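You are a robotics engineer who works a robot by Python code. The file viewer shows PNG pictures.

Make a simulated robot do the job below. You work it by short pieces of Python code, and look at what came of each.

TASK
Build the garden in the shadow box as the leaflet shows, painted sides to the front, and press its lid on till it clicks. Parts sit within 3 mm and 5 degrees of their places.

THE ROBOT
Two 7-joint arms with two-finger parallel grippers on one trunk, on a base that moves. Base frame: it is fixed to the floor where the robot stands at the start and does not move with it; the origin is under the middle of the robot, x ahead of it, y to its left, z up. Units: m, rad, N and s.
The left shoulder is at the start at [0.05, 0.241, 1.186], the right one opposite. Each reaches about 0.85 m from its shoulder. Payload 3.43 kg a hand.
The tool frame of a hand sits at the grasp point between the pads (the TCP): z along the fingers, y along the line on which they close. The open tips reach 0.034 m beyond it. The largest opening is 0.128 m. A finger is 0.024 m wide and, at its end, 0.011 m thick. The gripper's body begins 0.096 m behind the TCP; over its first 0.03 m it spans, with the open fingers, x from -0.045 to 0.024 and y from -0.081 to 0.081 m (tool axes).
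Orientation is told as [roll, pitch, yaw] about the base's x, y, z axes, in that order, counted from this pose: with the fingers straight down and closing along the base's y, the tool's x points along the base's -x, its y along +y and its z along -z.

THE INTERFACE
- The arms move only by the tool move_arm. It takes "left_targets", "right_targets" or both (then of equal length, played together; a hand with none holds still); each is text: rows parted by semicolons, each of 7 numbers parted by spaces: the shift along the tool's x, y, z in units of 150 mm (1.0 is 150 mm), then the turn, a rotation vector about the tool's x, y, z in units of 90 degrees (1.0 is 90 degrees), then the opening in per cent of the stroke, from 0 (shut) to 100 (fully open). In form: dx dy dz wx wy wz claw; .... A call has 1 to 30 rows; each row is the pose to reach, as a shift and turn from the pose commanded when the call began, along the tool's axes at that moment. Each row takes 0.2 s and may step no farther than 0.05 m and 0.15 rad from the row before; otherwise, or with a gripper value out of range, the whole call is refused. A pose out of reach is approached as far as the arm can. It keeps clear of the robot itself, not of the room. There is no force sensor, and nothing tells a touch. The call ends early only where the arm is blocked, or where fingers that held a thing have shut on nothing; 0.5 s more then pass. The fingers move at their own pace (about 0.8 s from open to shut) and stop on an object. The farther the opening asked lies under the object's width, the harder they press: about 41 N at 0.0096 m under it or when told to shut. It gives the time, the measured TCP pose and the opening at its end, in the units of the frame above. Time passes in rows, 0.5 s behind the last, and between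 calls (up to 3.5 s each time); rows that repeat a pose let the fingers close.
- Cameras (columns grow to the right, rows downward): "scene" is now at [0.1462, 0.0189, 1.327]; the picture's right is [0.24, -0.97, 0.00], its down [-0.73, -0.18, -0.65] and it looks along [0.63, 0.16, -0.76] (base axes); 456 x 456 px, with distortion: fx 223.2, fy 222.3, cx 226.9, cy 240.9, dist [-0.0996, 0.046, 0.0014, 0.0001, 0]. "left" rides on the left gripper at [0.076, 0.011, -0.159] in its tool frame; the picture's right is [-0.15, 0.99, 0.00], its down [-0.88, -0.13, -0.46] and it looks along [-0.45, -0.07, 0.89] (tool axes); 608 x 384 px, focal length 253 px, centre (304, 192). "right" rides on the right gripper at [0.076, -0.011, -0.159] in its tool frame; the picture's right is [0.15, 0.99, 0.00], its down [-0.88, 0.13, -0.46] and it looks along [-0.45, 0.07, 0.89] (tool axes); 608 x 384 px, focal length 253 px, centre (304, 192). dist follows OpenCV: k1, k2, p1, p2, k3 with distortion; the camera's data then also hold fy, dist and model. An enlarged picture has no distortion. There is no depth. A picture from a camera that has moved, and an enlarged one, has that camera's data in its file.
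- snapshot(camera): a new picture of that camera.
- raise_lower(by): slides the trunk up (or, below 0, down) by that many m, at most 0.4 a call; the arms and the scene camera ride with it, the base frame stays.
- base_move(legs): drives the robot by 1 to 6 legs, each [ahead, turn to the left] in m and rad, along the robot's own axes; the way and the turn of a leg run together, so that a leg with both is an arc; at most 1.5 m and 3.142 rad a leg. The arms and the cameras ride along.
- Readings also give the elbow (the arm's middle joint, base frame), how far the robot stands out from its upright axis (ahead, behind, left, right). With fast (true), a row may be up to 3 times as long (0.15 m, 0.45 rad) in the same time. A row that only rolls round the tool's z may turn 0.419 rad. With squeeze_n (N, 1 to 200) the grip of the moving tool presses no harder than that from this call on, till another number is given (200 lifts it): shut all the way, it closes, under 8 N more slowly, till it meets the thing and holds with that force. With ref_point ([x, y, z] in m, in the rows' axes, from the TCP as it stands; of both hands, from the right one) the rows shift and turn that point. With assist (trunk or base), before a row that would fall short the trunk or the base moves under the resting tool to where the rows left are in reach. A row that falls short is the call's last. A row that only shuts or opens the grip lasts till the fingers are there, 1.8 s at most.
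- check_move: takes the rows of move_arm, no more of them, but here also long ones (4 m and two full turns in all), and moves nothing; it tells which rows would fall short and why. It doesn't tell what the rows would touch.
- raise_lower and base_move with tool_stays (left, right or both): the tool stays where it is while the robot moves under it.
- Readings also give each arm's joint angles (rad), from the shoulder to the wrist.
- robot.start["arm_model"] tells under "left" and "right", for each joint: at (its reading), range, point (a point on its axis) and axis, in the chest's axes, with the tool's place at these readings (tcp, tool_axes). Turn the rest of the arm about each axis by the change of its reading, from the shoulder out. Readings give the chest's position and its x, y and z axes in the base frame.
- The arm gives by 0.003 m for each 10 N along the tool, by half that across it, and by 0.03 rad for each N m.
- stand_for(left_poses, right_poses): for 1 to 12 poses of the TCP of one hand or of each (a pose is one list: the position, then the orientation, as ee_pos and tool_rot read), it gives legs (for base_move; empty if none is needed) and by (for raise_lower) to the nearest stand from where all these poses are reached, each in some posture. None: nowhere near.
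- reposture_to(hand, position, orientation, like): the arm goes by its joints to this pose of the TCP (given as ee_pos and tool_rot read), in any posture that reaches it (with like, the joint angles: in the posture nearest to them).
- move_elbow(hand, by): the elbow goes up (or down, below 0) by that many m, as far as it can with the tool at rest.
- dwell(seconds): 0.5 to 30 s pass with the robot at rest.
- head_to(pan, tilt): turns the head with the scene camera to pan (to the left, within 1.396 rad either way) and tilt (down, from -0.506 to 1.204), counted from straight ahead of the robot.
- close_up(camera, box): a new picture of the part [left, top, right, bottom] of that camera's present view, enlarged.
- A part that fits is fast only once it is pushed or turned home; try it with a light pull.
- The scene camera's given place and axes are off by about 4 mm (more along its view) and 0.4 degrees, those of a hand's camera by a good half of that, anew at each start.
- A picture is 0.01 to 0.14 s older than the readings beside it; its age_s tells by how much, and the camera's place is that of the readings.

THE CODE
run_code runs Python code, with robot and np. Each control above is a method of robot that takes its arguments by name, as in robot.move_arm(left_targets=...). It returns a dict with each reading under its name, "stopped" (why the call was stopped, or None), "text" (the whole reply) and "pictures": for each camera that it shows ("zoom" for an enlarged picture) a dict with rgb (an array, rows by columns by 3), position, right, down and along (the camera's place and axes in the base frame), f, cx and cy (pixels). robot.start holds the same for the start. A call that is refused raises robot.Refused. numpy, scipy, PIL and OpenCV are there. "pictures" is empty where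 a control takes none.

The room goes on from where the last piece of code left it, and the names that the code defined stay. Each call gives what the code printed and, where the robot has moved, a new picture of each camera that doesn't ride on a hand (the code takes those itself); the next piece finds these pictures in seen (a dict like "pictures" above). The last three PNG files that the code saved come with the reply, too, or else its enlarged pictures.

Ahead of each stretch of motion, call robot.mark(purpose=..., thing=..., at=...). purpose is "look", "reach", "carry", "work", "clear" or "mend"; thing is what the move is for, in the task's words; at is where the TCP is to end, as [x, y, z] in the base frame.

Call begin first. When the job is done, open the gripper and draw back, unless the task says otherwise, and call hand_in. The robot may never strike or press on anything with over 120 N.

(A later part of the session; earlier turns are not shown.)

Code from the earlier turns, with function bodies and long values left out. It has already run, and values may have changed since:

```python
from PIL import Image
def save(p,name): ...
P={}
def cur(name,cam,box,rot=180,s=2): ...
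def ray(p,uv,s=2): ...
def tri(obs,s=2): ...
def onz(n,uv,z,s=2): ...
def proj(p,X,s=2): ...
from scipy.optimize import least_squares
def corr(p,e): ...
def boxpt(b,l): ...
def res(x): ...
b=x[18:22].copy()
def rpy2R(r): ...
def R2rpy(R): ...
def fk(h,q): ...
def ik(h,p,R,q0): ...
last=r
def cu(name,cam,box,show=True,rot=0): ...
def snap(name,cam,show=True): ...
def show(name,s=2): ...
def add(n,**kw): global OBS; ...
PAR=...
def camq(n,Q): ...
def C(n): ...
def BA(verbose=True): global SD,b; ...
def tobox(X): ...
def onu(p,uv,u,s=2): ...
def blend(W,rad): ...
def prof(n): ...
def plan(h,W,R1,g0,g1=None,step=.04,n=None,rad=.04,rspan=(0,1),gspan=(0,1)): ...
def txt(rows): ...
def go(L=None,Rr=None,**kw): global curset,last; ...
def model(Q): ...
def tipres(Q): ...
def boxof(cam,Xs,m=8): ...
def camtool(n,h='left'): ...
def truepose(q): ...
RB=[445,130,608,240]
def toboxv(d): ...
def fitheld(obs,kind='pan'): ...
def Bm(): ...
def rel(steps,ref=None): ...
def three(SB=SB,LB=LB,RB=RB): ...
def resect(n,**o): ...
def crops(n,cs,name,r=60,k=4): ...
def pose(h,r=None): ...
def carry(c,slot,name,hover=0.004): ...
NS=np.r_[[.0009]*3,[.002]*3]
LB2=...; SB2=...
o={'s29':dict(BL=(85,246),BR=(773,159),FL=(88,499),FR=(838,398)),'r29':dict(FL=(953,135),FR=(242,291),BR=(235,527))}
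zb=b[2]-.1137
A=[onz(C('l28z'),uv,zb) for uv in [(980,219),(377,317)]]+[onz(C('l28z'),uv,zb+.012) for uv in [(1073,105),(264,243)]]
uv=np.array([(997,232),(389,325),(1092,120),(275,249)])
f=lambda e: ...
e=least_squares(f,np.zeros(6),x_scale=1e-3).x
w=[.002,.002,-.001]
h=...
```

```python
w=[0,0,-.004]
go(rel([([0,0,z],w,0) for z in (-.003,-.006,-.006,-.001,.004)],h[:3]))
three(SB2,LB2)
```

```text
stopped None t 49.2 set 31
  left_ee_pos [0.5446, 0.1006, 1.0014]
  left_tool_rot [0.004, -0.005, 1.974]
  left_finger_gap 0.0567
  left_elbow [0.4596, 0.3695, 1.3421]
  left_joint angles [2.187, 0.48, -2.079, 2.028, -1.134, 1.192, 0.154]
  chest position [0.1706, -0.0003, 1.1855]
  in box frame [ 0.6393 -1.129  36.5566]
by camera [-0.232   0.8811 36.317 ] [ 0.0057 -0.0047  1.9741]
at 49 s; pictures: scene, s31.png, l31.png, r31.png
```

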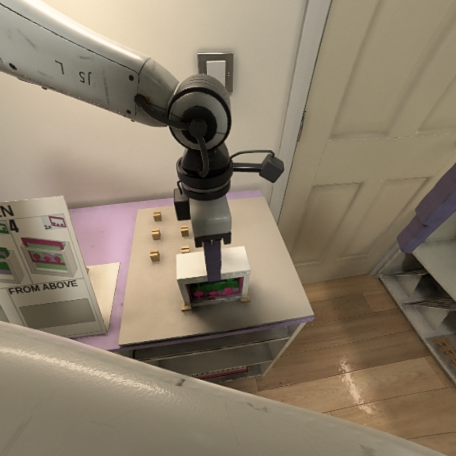

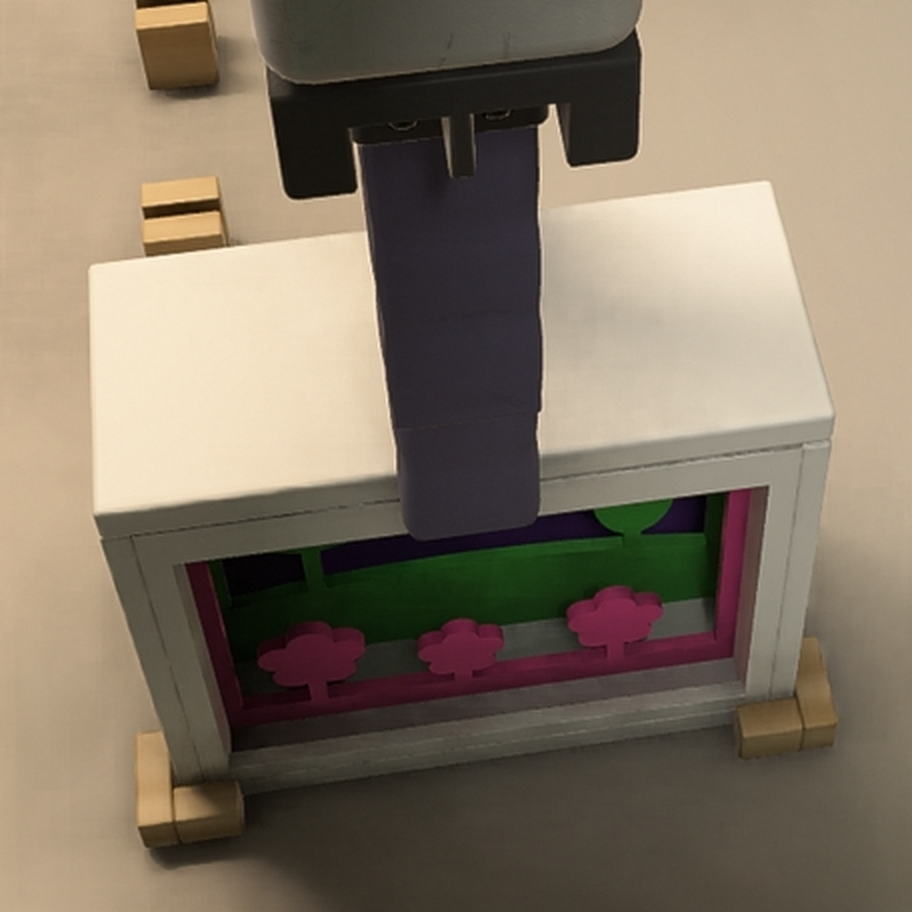

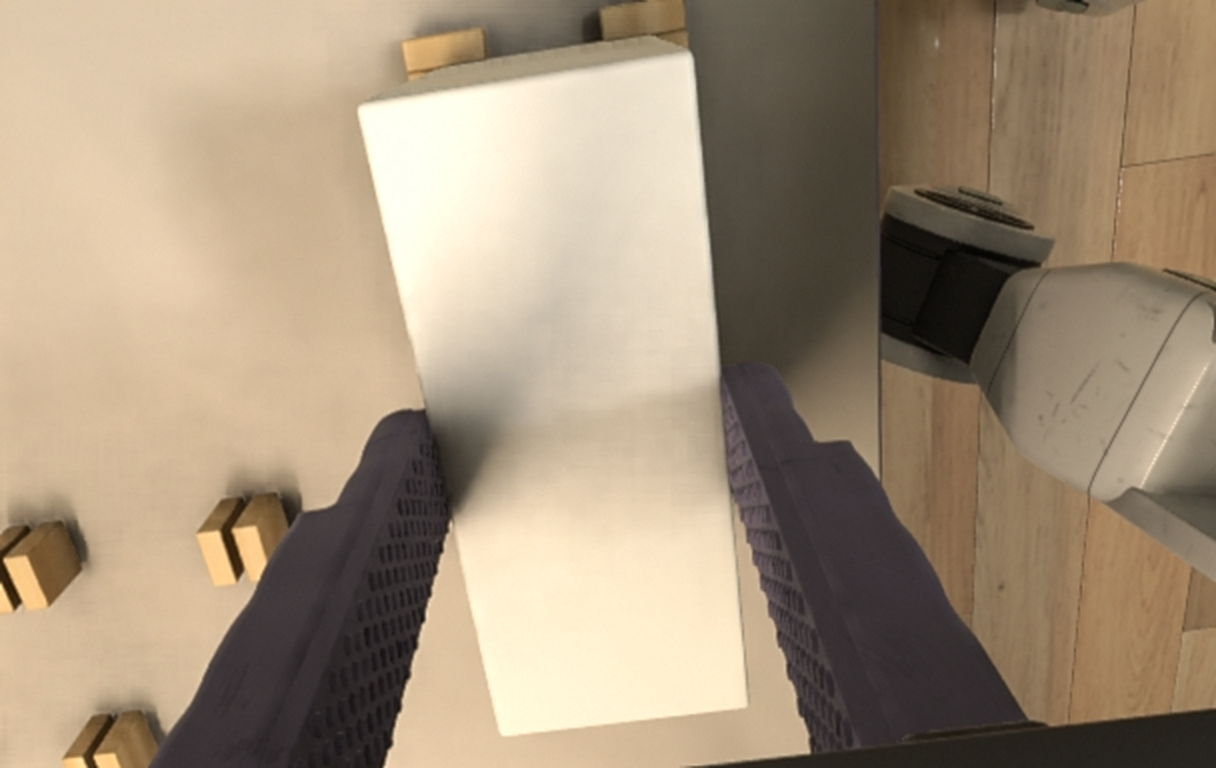

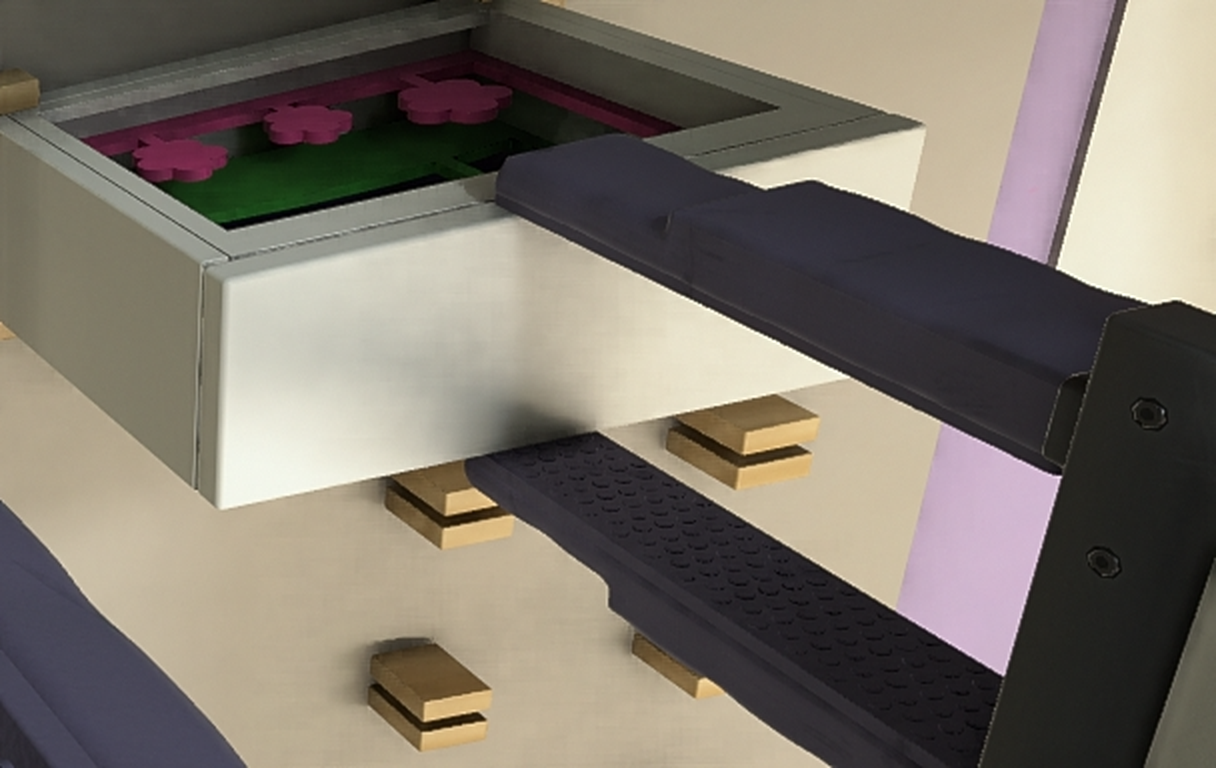

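```python
robot.mark(purpose='work',thing='lid',at=[float(v) for v in boxpt(b,(0,0,0.039))])
go(rel([([0,0,z],[0,0,0],0) for z in (.0035,.006)]))
three(SB2,LB2)
```

```text
stopped None t 50.0 set 32
  left_ee_pos [0.5435, 0.1016, 1.004]
  left_tool_rot [0.004, -0.004, 1.964]
  left_finger_gap 0.0567
  left_elbow [0.4575, 0.3696, 1.3405]
  left_joint angles [2.19, 0.482, -2.072, 2.028, -1.129, 1.199, 0.143]
  chest position [0.1708, -0.0003, 1.1859]
  in box frame [ 0.0132  0.2194 39.1566]
by camera [-0.2052  0.2271 38.8946] [ 0.0042 -0.0042  1.9644]
at 50 s; pictures: scene, s32.png, l32.png, r32.png
```

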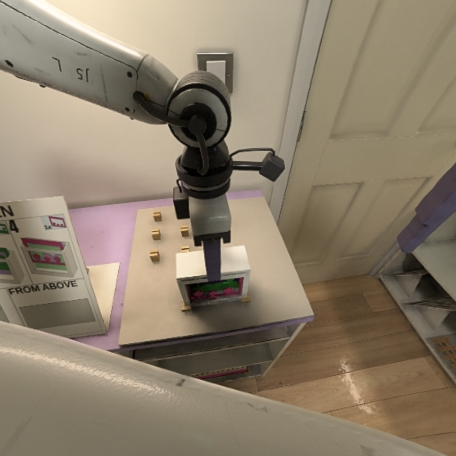

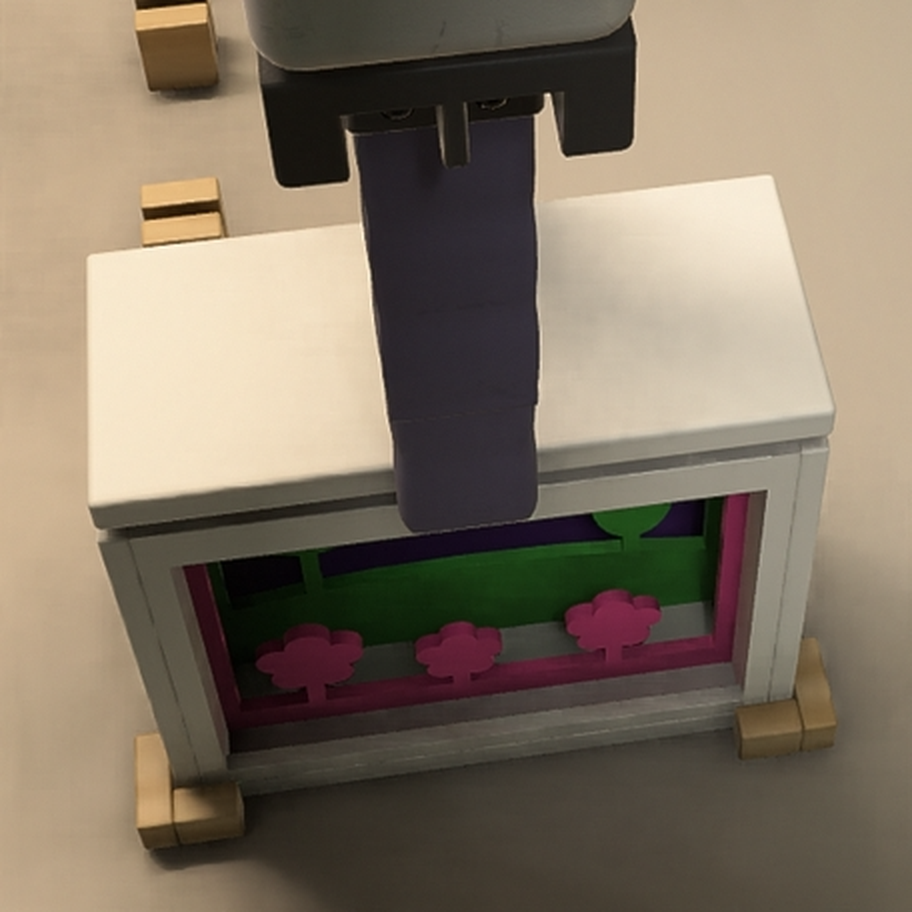

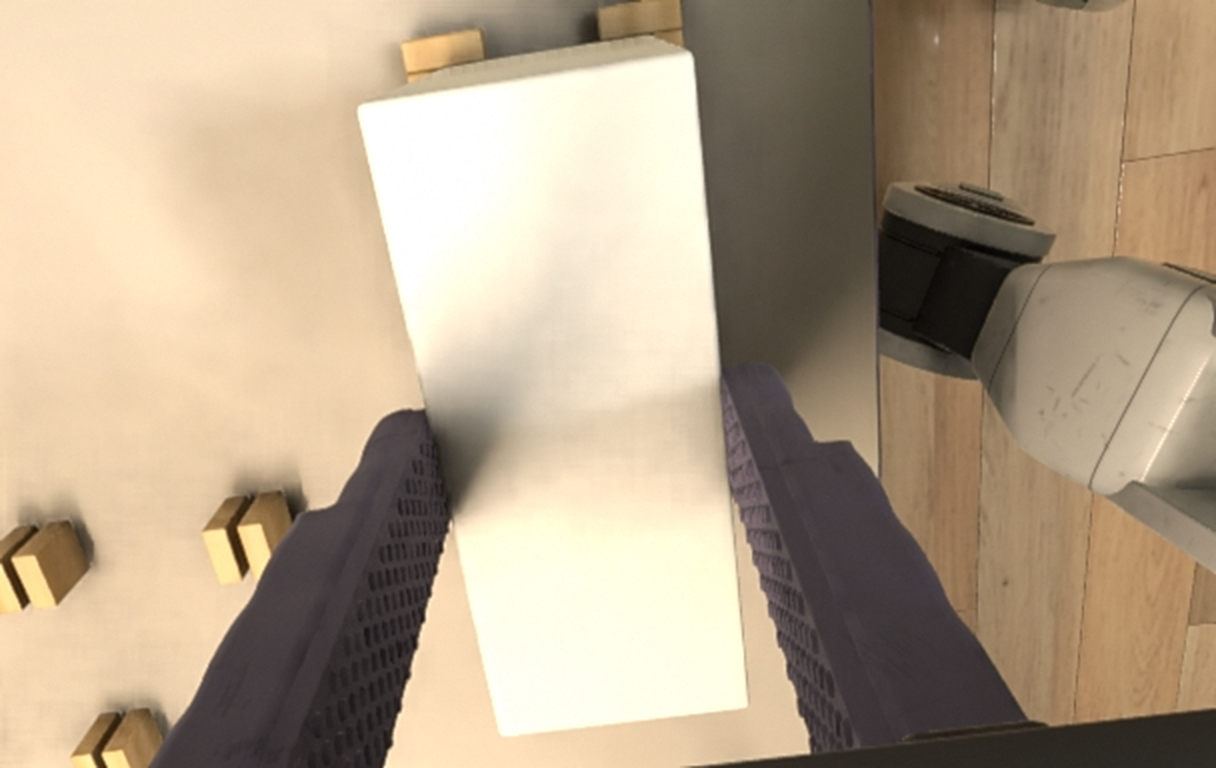

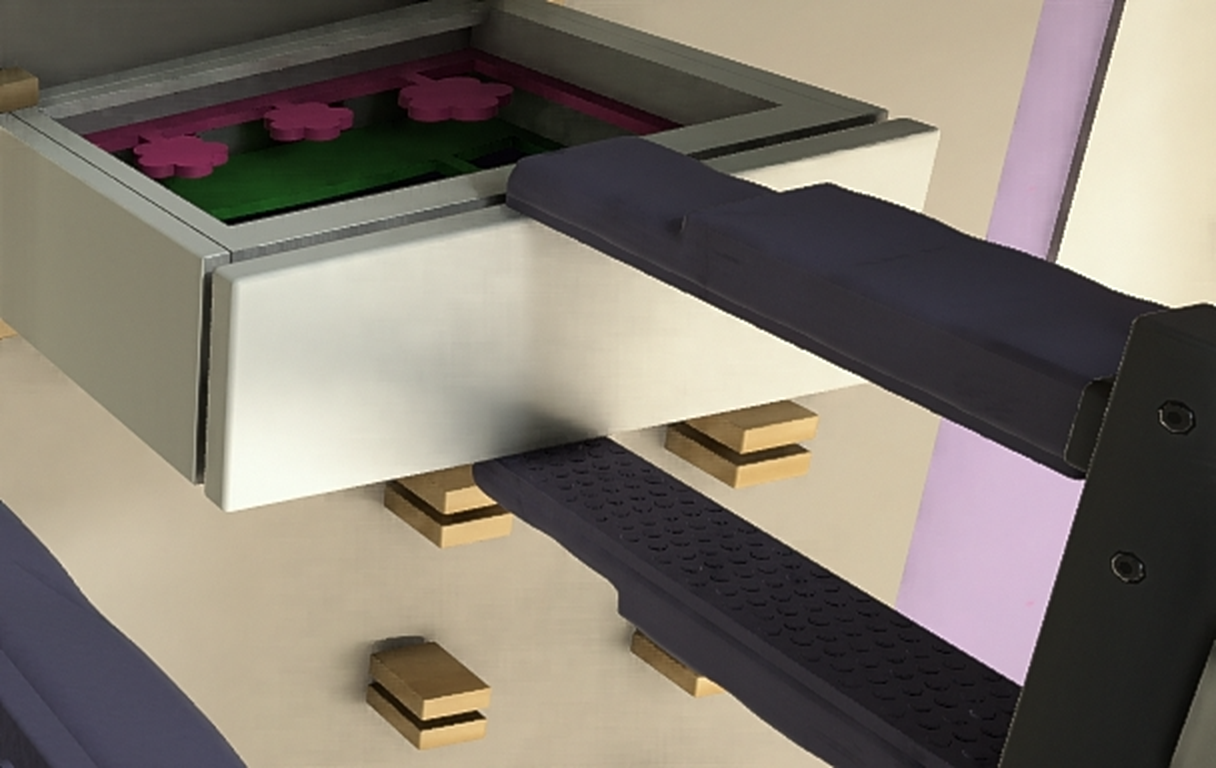

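```python
robot.mark(purpose='mend',thing='lid',at=[float(v) for v in boxpt(b,(0,0,0.059))])
go(rel([([0,0,.006],[0,0,.002],0),([0,0,.014],[0,0,.003],0),([0,0,.020],[0,0,.003],0)]))
three(SB2,LB2);cu('l33z','left',[238,50,339,114]);show('s33');show('r33')
```

```text
stopped None t 50.9 set 33
  left_ee_pos [0.5431, 0.1011, 1.0247]
  left_tool_rot [0.004, -0.004, 1.964]
  left_finger_gap 0.0567
  left_elbow [0.4517, 0.3721, 1.3484]
  left_joint angles [2.22, 0.494, -2.04, 2.014, -1.087, 1.246, 0.124]
  chest position [0.171, -0.0003, 1.1859]
  in box frame [-0.5494 -0.0864 59.8566]
by camera [ 0.4705  0.7313 60.3218] [ 0.0048 -0.0033  1.9649]
at 51 s; pictures: scene, l33z.png, s33.png, r33.png
```

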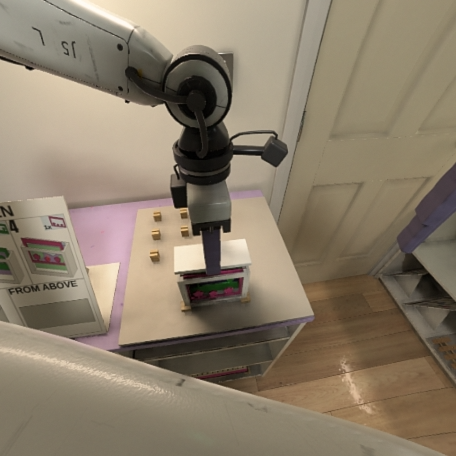

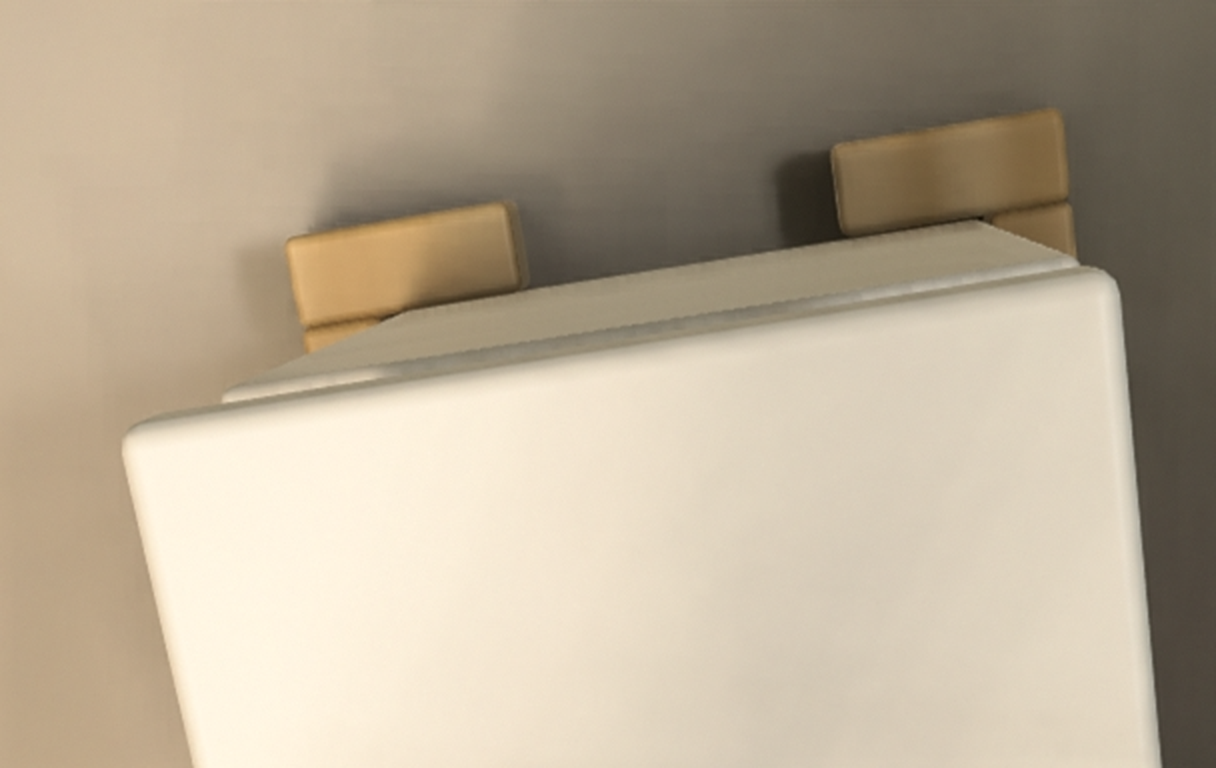

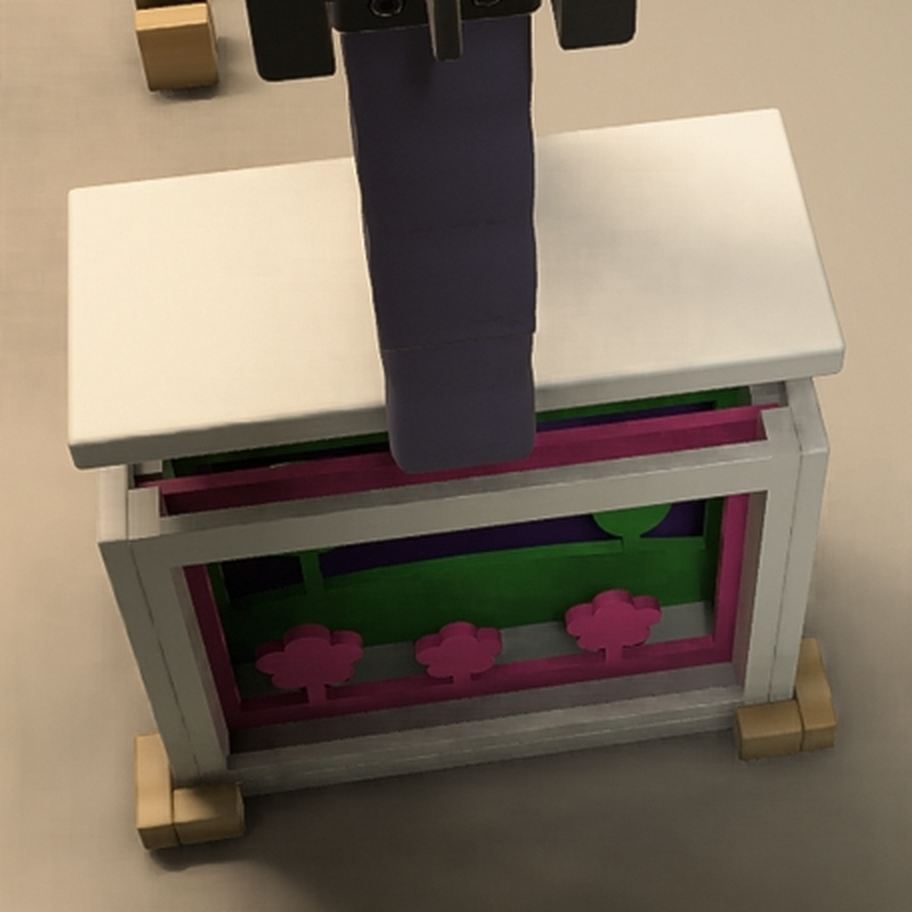

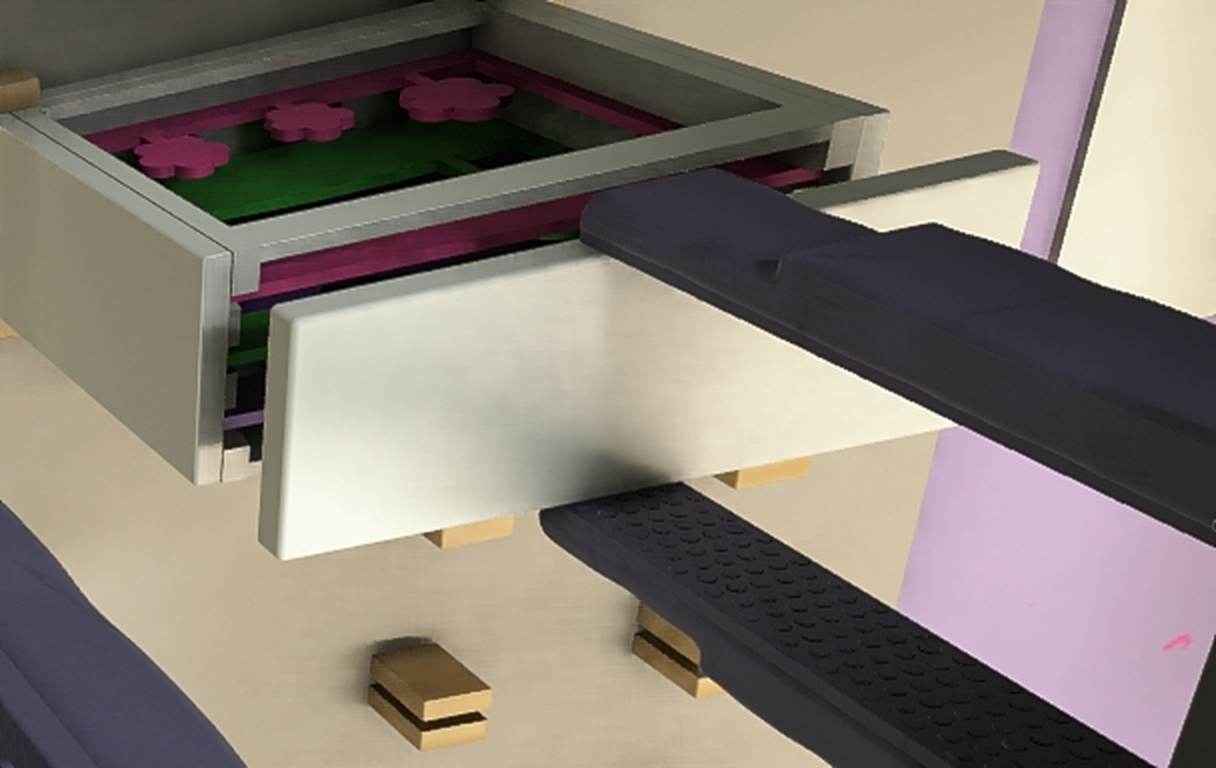

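```python
NS=np.r_[[.0015]*3,[.004]*3]
resect('s33',FL=(98,541.5),FR=(829.5,448),iFL=(160,516),iFR=(766,438),winTL=(171,567),winTR=(768,490),winBL=(230,769),winBR=(743,700))
resect('r33',FL=(889,111),FR=(203,258),BR=(197,486),iFL=(827,141),iFR=(260,262),winBL=(491,9),winBR=(38,109),winTR=(225,226))
h=fitheld({'s33':dict(BL=(67,190),BR=(779,108),FL=(68,445),FR=(846,348)),'r33':dict(FL=(1039,161),FR=(293,318),BR=(280,561))},'lid')
resect('l33z',FR=(1077,257),BR=(220,393))
h3=fitheld({'l33z':dict(FR=(1119,274),BR=(119,433)),'l33':dict(BL=(501,738),FL=(748,707))},'lid')
```

```text
s33 [ 2.2  0.2 -0.5  0.3 -6.5 -4.5] 2.0
r33 [-0.7  1.1  0.6 -1.8  0.1 -5.7] 2.6
ref (mm) [ 0.23 -0.08 32.12] rot u,v,z [-0.0003 -0.0081  0.003 ] top [ 0.23 -0.08 32.12] res [ 1.8 -1.3 -0.2 -0.9  0.5  1.  -1.7 -0.   0.5 -0.9  0.4  1.1 -0.7 -1.5]
l33z [-0.6 -0.9  1.1  0.5  1.6 -5.1] 0.3
ref (mm) [ 0.34 -0.11 31.96] rot u,v,z [-0.0096 -0.017  -0.0012] top [ 0.34 -0.11 31.96] res [-0.   0.4 -0.1 -0.3 -0.2  0.1  0.8 -0.3]
at 51 s; pictures: none, as the robot has not moved
```

```python
robot.mark(purpose='work',thing='lid',at=[float(v) for v in boxpt(b,(0,0,0.035))])
w=[0,0,0]
go(rel([([-.0002,0,-z],w,0) for z in (.006,.013,.018,.022,.0255)]))
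z=tobox(pose('left')[0])[2];print(z)
cu('r34z','right',[445,143,546,207])
if z<0.0385:
    go(rel([([0,0,-z],w,0) for z in (.005,.010,.015,.015)]))
    cu('r35z','right',[445,143,546,207]);cu('s35','scene',SB2);cu('l35','left',LB2,False);cu('r35','right',RB,False)
```

```text
stopped None t 52.2 set 34
  left_ee_pos [0.5429, 0.1001, 1.002]
  left_tool_rot [0.004, -0.004, 1.964]
  left_finger_gap 0.0567
  left_elbow [0.4589, 0.3724, 1.3413]
  left_joint angles [2.178, 0.483, -2.066, 2.03, -1.141, 1.199, 0.152]
  chest position [0.1706, 0.0001, 1.1862]
  in box frame [-1.1215 -0.9305 37.1566]
0.037631757859055814
stopped None t 53.1 set 35
  left_ee_pos [0.5428, 0.1011, 0.9995]
  left_tool_rot [-0.004, -0.001, 1.968]
  left_finger_gap 0.0572
  left_elbow [0.4603, 0.3699, 1.3374]
  left_joint angles [2.173, 0.482, -2.068, 2.03, -1.155, 1.196, 0.159]
  chest position [0.1688, 0.0001, 1.1858]
  in box frame [-0.8259  0.03   34.6566]
at 53 s; pictures: scene, r34z.png, r35z.png, s35.png
```

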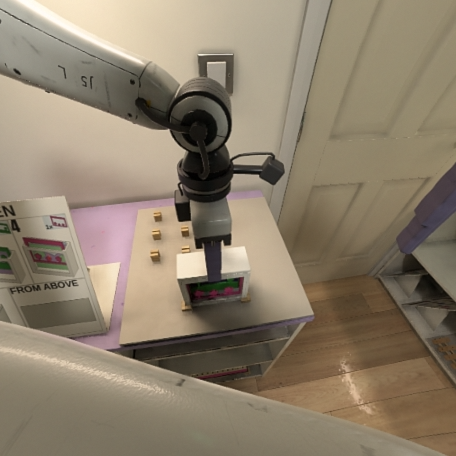

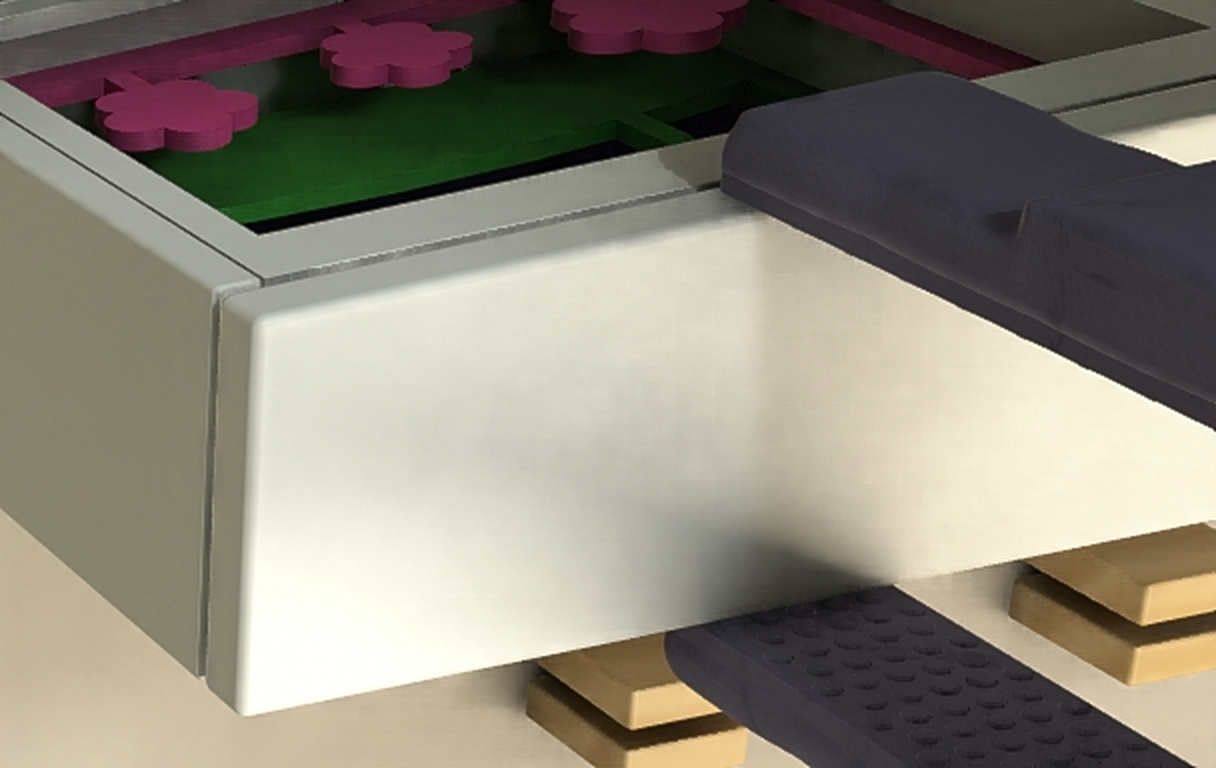

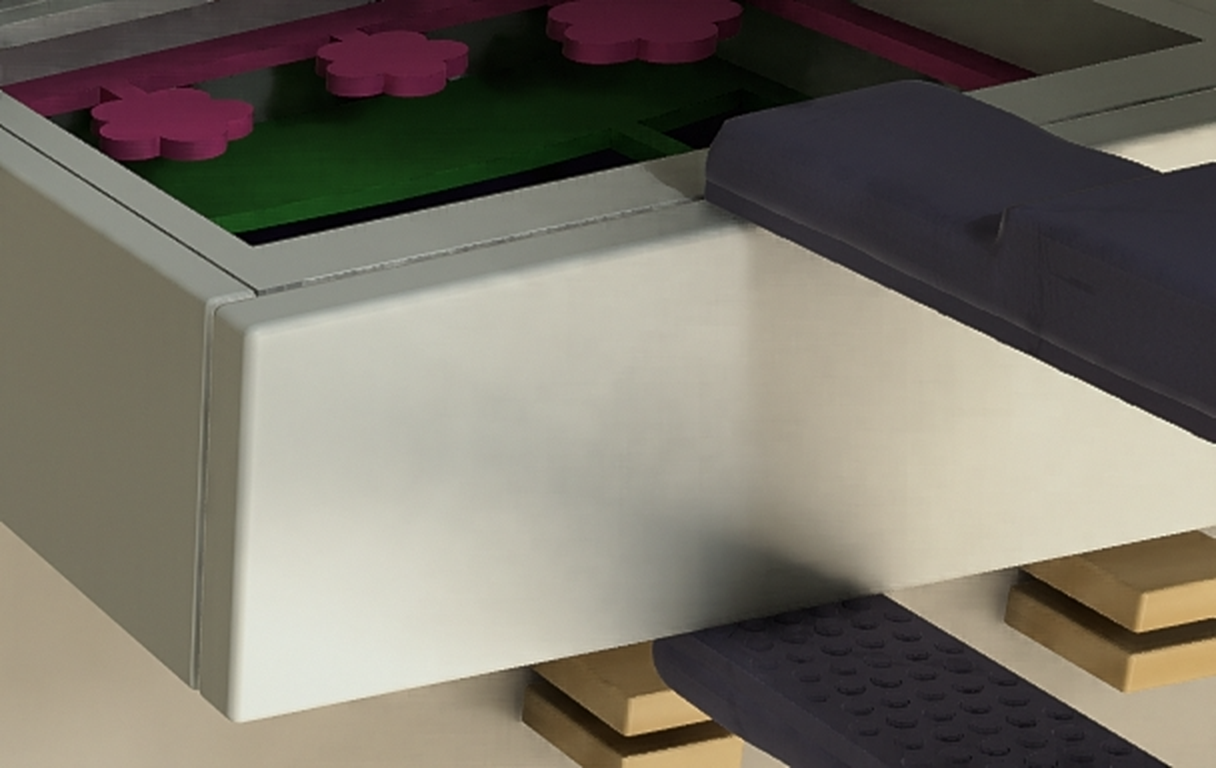

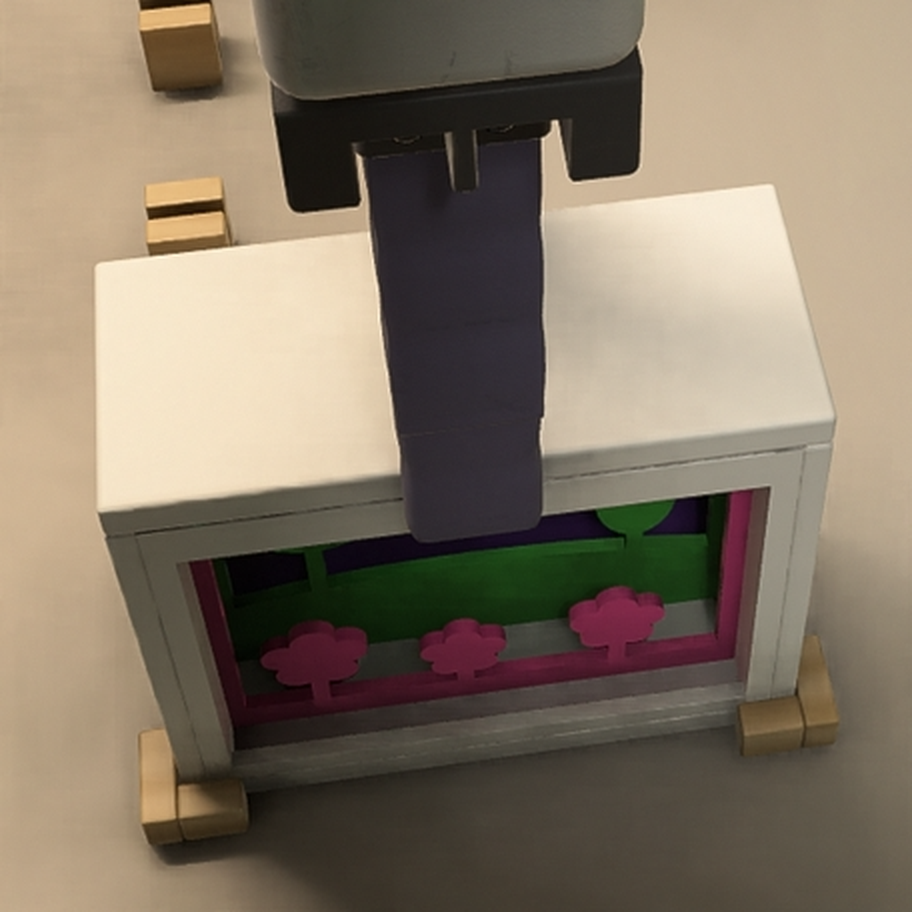

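```python
robot.mark(purpose='work',thing='lid',at=[float(v) for v in boxpt(b,(0,0,0.0375))])
go(rel([([0,0,z],[0,0,0],0) for z in (.006,.012,.016,.018)]))
three(SB2,LB2)
```

```text
stopped None t 54.3 set 36
  left_ee_pos [0.5453, 0.1004, 1.0008]
  left_tool_rot [0.006, -0.005, 1.968]
  left_finger_gap 0.0568
  left_elbow [0.4603, 0.3679, 1.3397]
  left_joint angles [2.183, 0.482, -2.075, 2.026, -1.134, 1.194, 0.145]
  chest position [0.172, 0.0004, 1.1877]
  in box frame [ 1.207  -1.5848 35.9566]
by camera [ 0.8897  0.4747 36.9057] [ 0.0087 -0.0037  1.9691]
at 54 s; pictures: scene, s36.png, l36.png, r36.png
```

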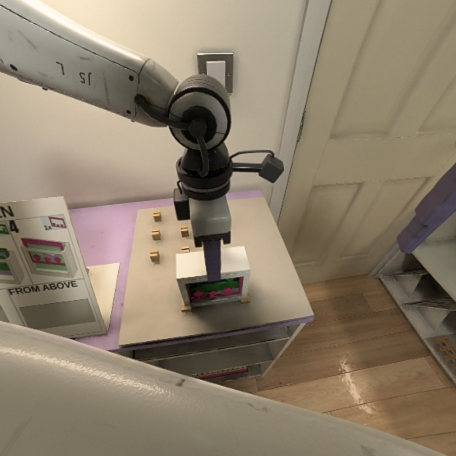

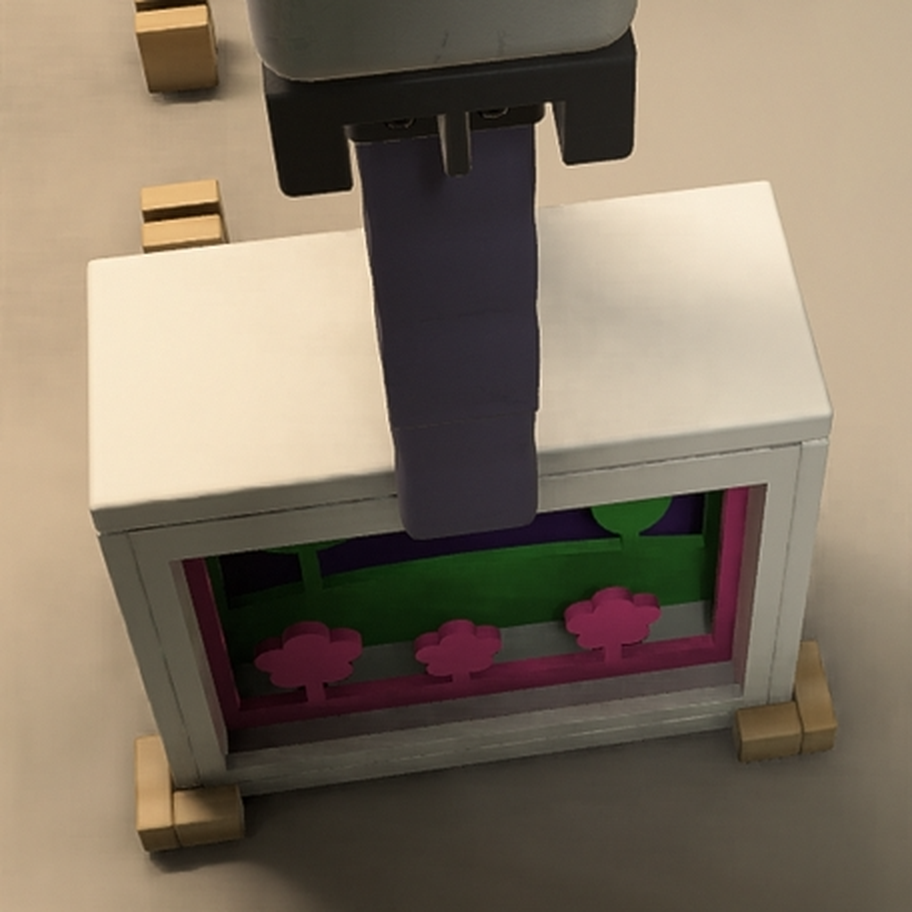

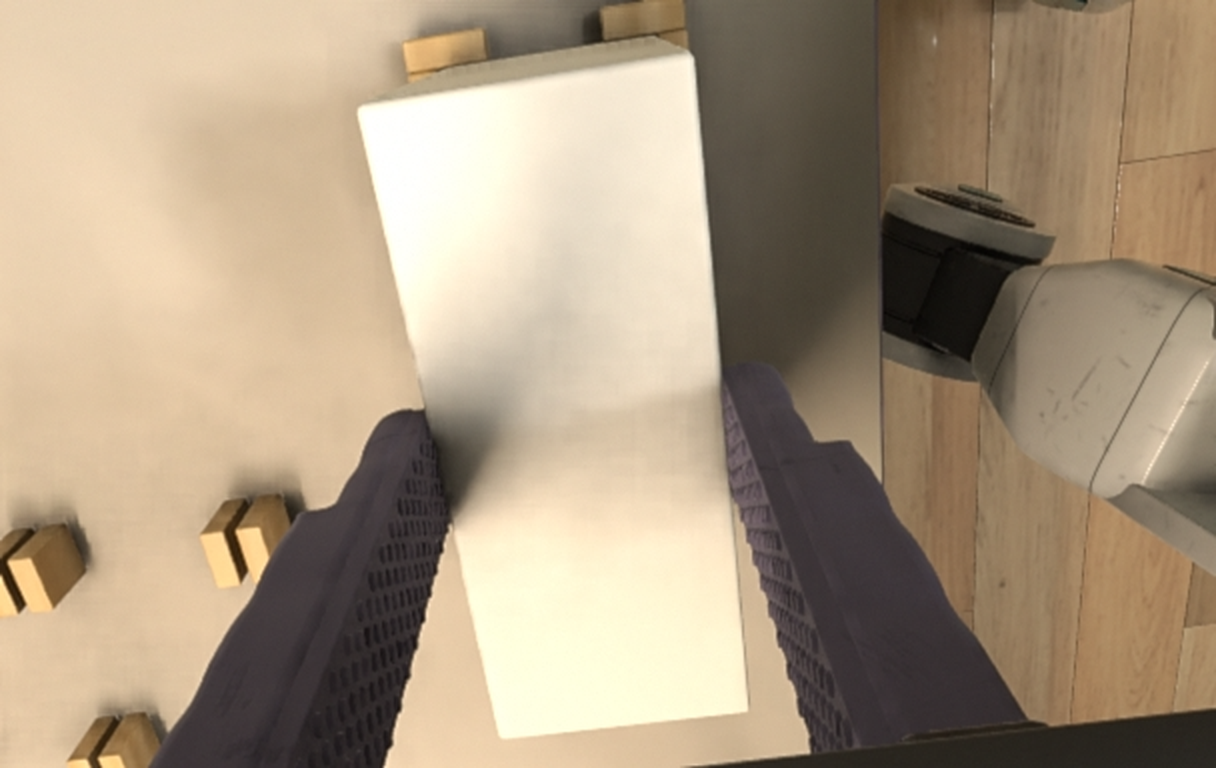

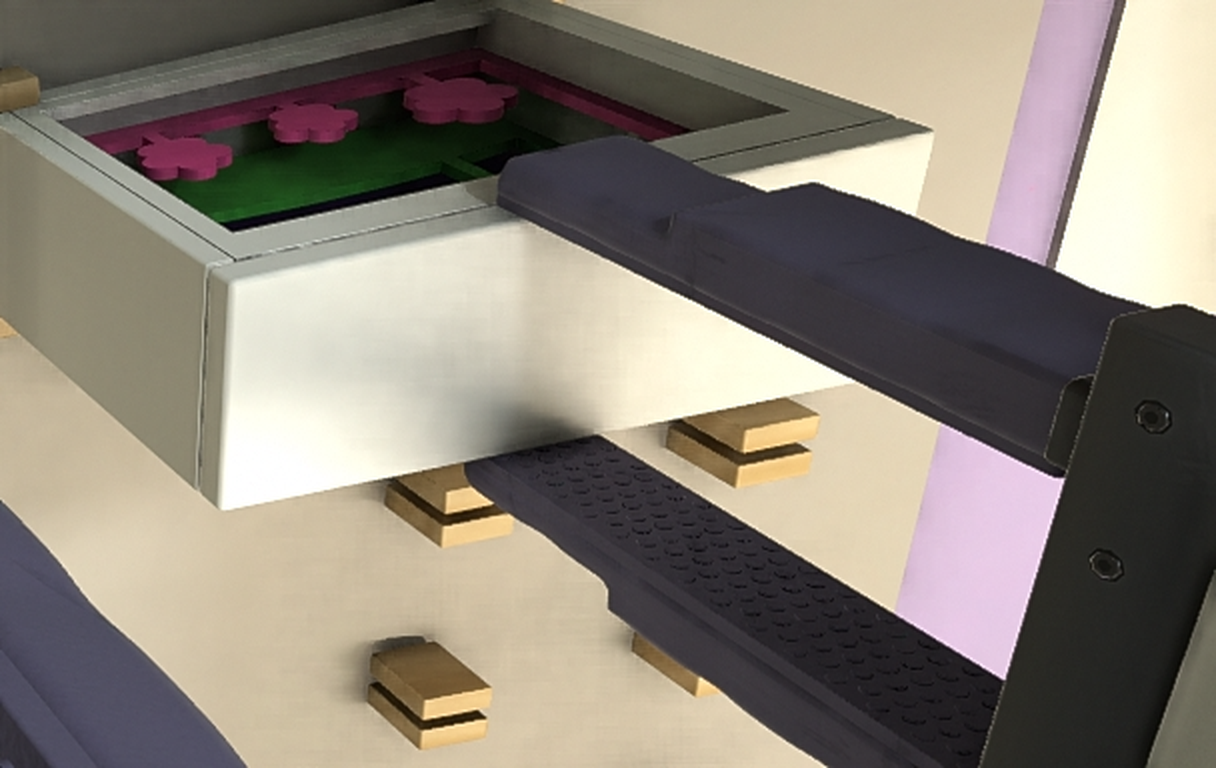

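```python
cu('r36z','right',[445,143,546,207],False)
ims=[]
for n,c in [('r30z',(730,200)),('r34z',(735,195)),('r36z',(735,205))]:
    crops(n,[c],'t.png',r=50,k=4);ims.append(np.array(Image.open('t.png')))
Image.fromarray(np.hstack(ims)).save('t.png')
h3=fitheld({'l36':dict(BR=(357,107),FR=(694,52),BL=(500,741),FL=(749,711))},'lid')
p,R=truepose(C('l36'));print('lid in tool',R.T@(boxpt(b,h3[:3])-p))
print(proj(C('r36z'),boxpt(b,(-.0286,-.01,.008)))-proj(C('r36z'),boxpt(b,(-.0286,-.01,0))))
```

```text
ref (mm) [ 0.38  0.18 10.7 ] rot u,v,z [-0.0021 -0.0059 -0.0032] top [ 0.38  0.18 10.7 ] res [-0.3 -1.  -0.1  1.1  0.3  0.1  0.4 -0.1]
lid in tool [0.0004 0.0003 0.0262]
[46.9106 22.0373]
at 54 s; pictures: t.png
```

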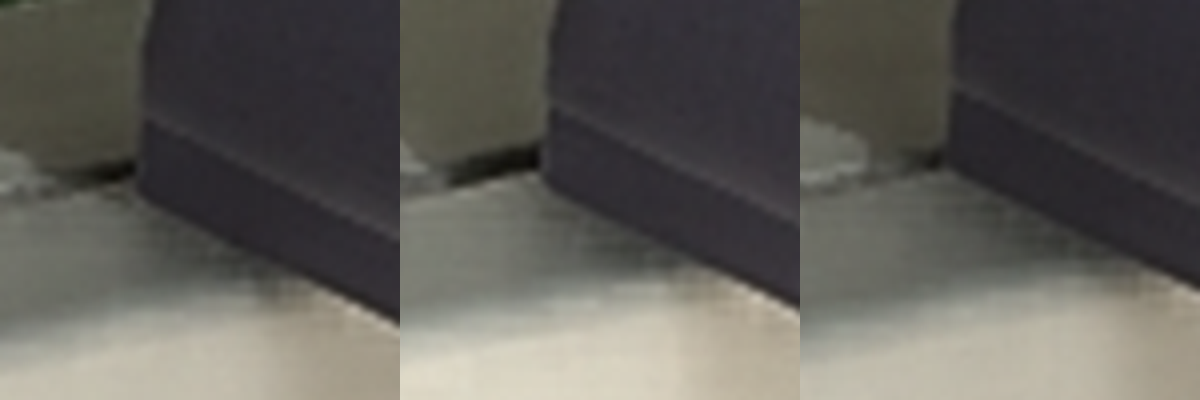

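```python
robot.mark(purpose='work',thing='lid',at=[float(v) for v in boxpt(b,(0,0,0.041))])
w=[0,0,0]
go(rel([([0,0,-.0025],w,0),([0,0,-.0025],w,50),([0,0,.0003],w,50),([0,0,.0003],w,0)]),squeeze_n=20)
cu('r37','right',RB,False);cu('s37','scene',SB2,False);cu('l37','left',LB2,False)
if last['left_finger_gap']<.058:
    go(rel([([0,0,.002],w,0),([0,0,.004],w,0)]))
three(SB2,LB2)
```

```text
stopped None t 56.2 set 37
  left_ee_pos [0.5425, 0.0999, 1.002]
  left_tool_rot [0.01, -0.003, 1.97]
  left_finger_gap 0.0572
  left_elbow [0.4597, 0.3726, 1.343]
  left_joint angles [2.182, 0.483, -2.073, 2.028, -1.133, 1.196, 0.148]
  chest position [0.1717, 0.0003, 1.1878]
  in box frame [-1.5678 -0.9598 37.1566]
stopped None t 56.9 set 38
  left_ee_pos [0.5439, 0.1005, 1.0054]
  left_tool_rot [0.01, -0.003, 1.97]
  left_finger_gap 0.0572
  left_elbow [0.4555, 0.3705, 1.3401]
  left_joint angles [2.185, 0.485, -2.07, 2.026, -1.127, 1.203, 0.145]
  chest position [0.1718, 0.0003, 1.1878]
  in box frame [-0.0447 -0.9497 40.5566]
by camera [-0.0332  0.1748 40.4788] [ 0.0104 -0.0049  1.9692]
at 57 s; pictures: scene, s38.png, l38.png, r38.png
```

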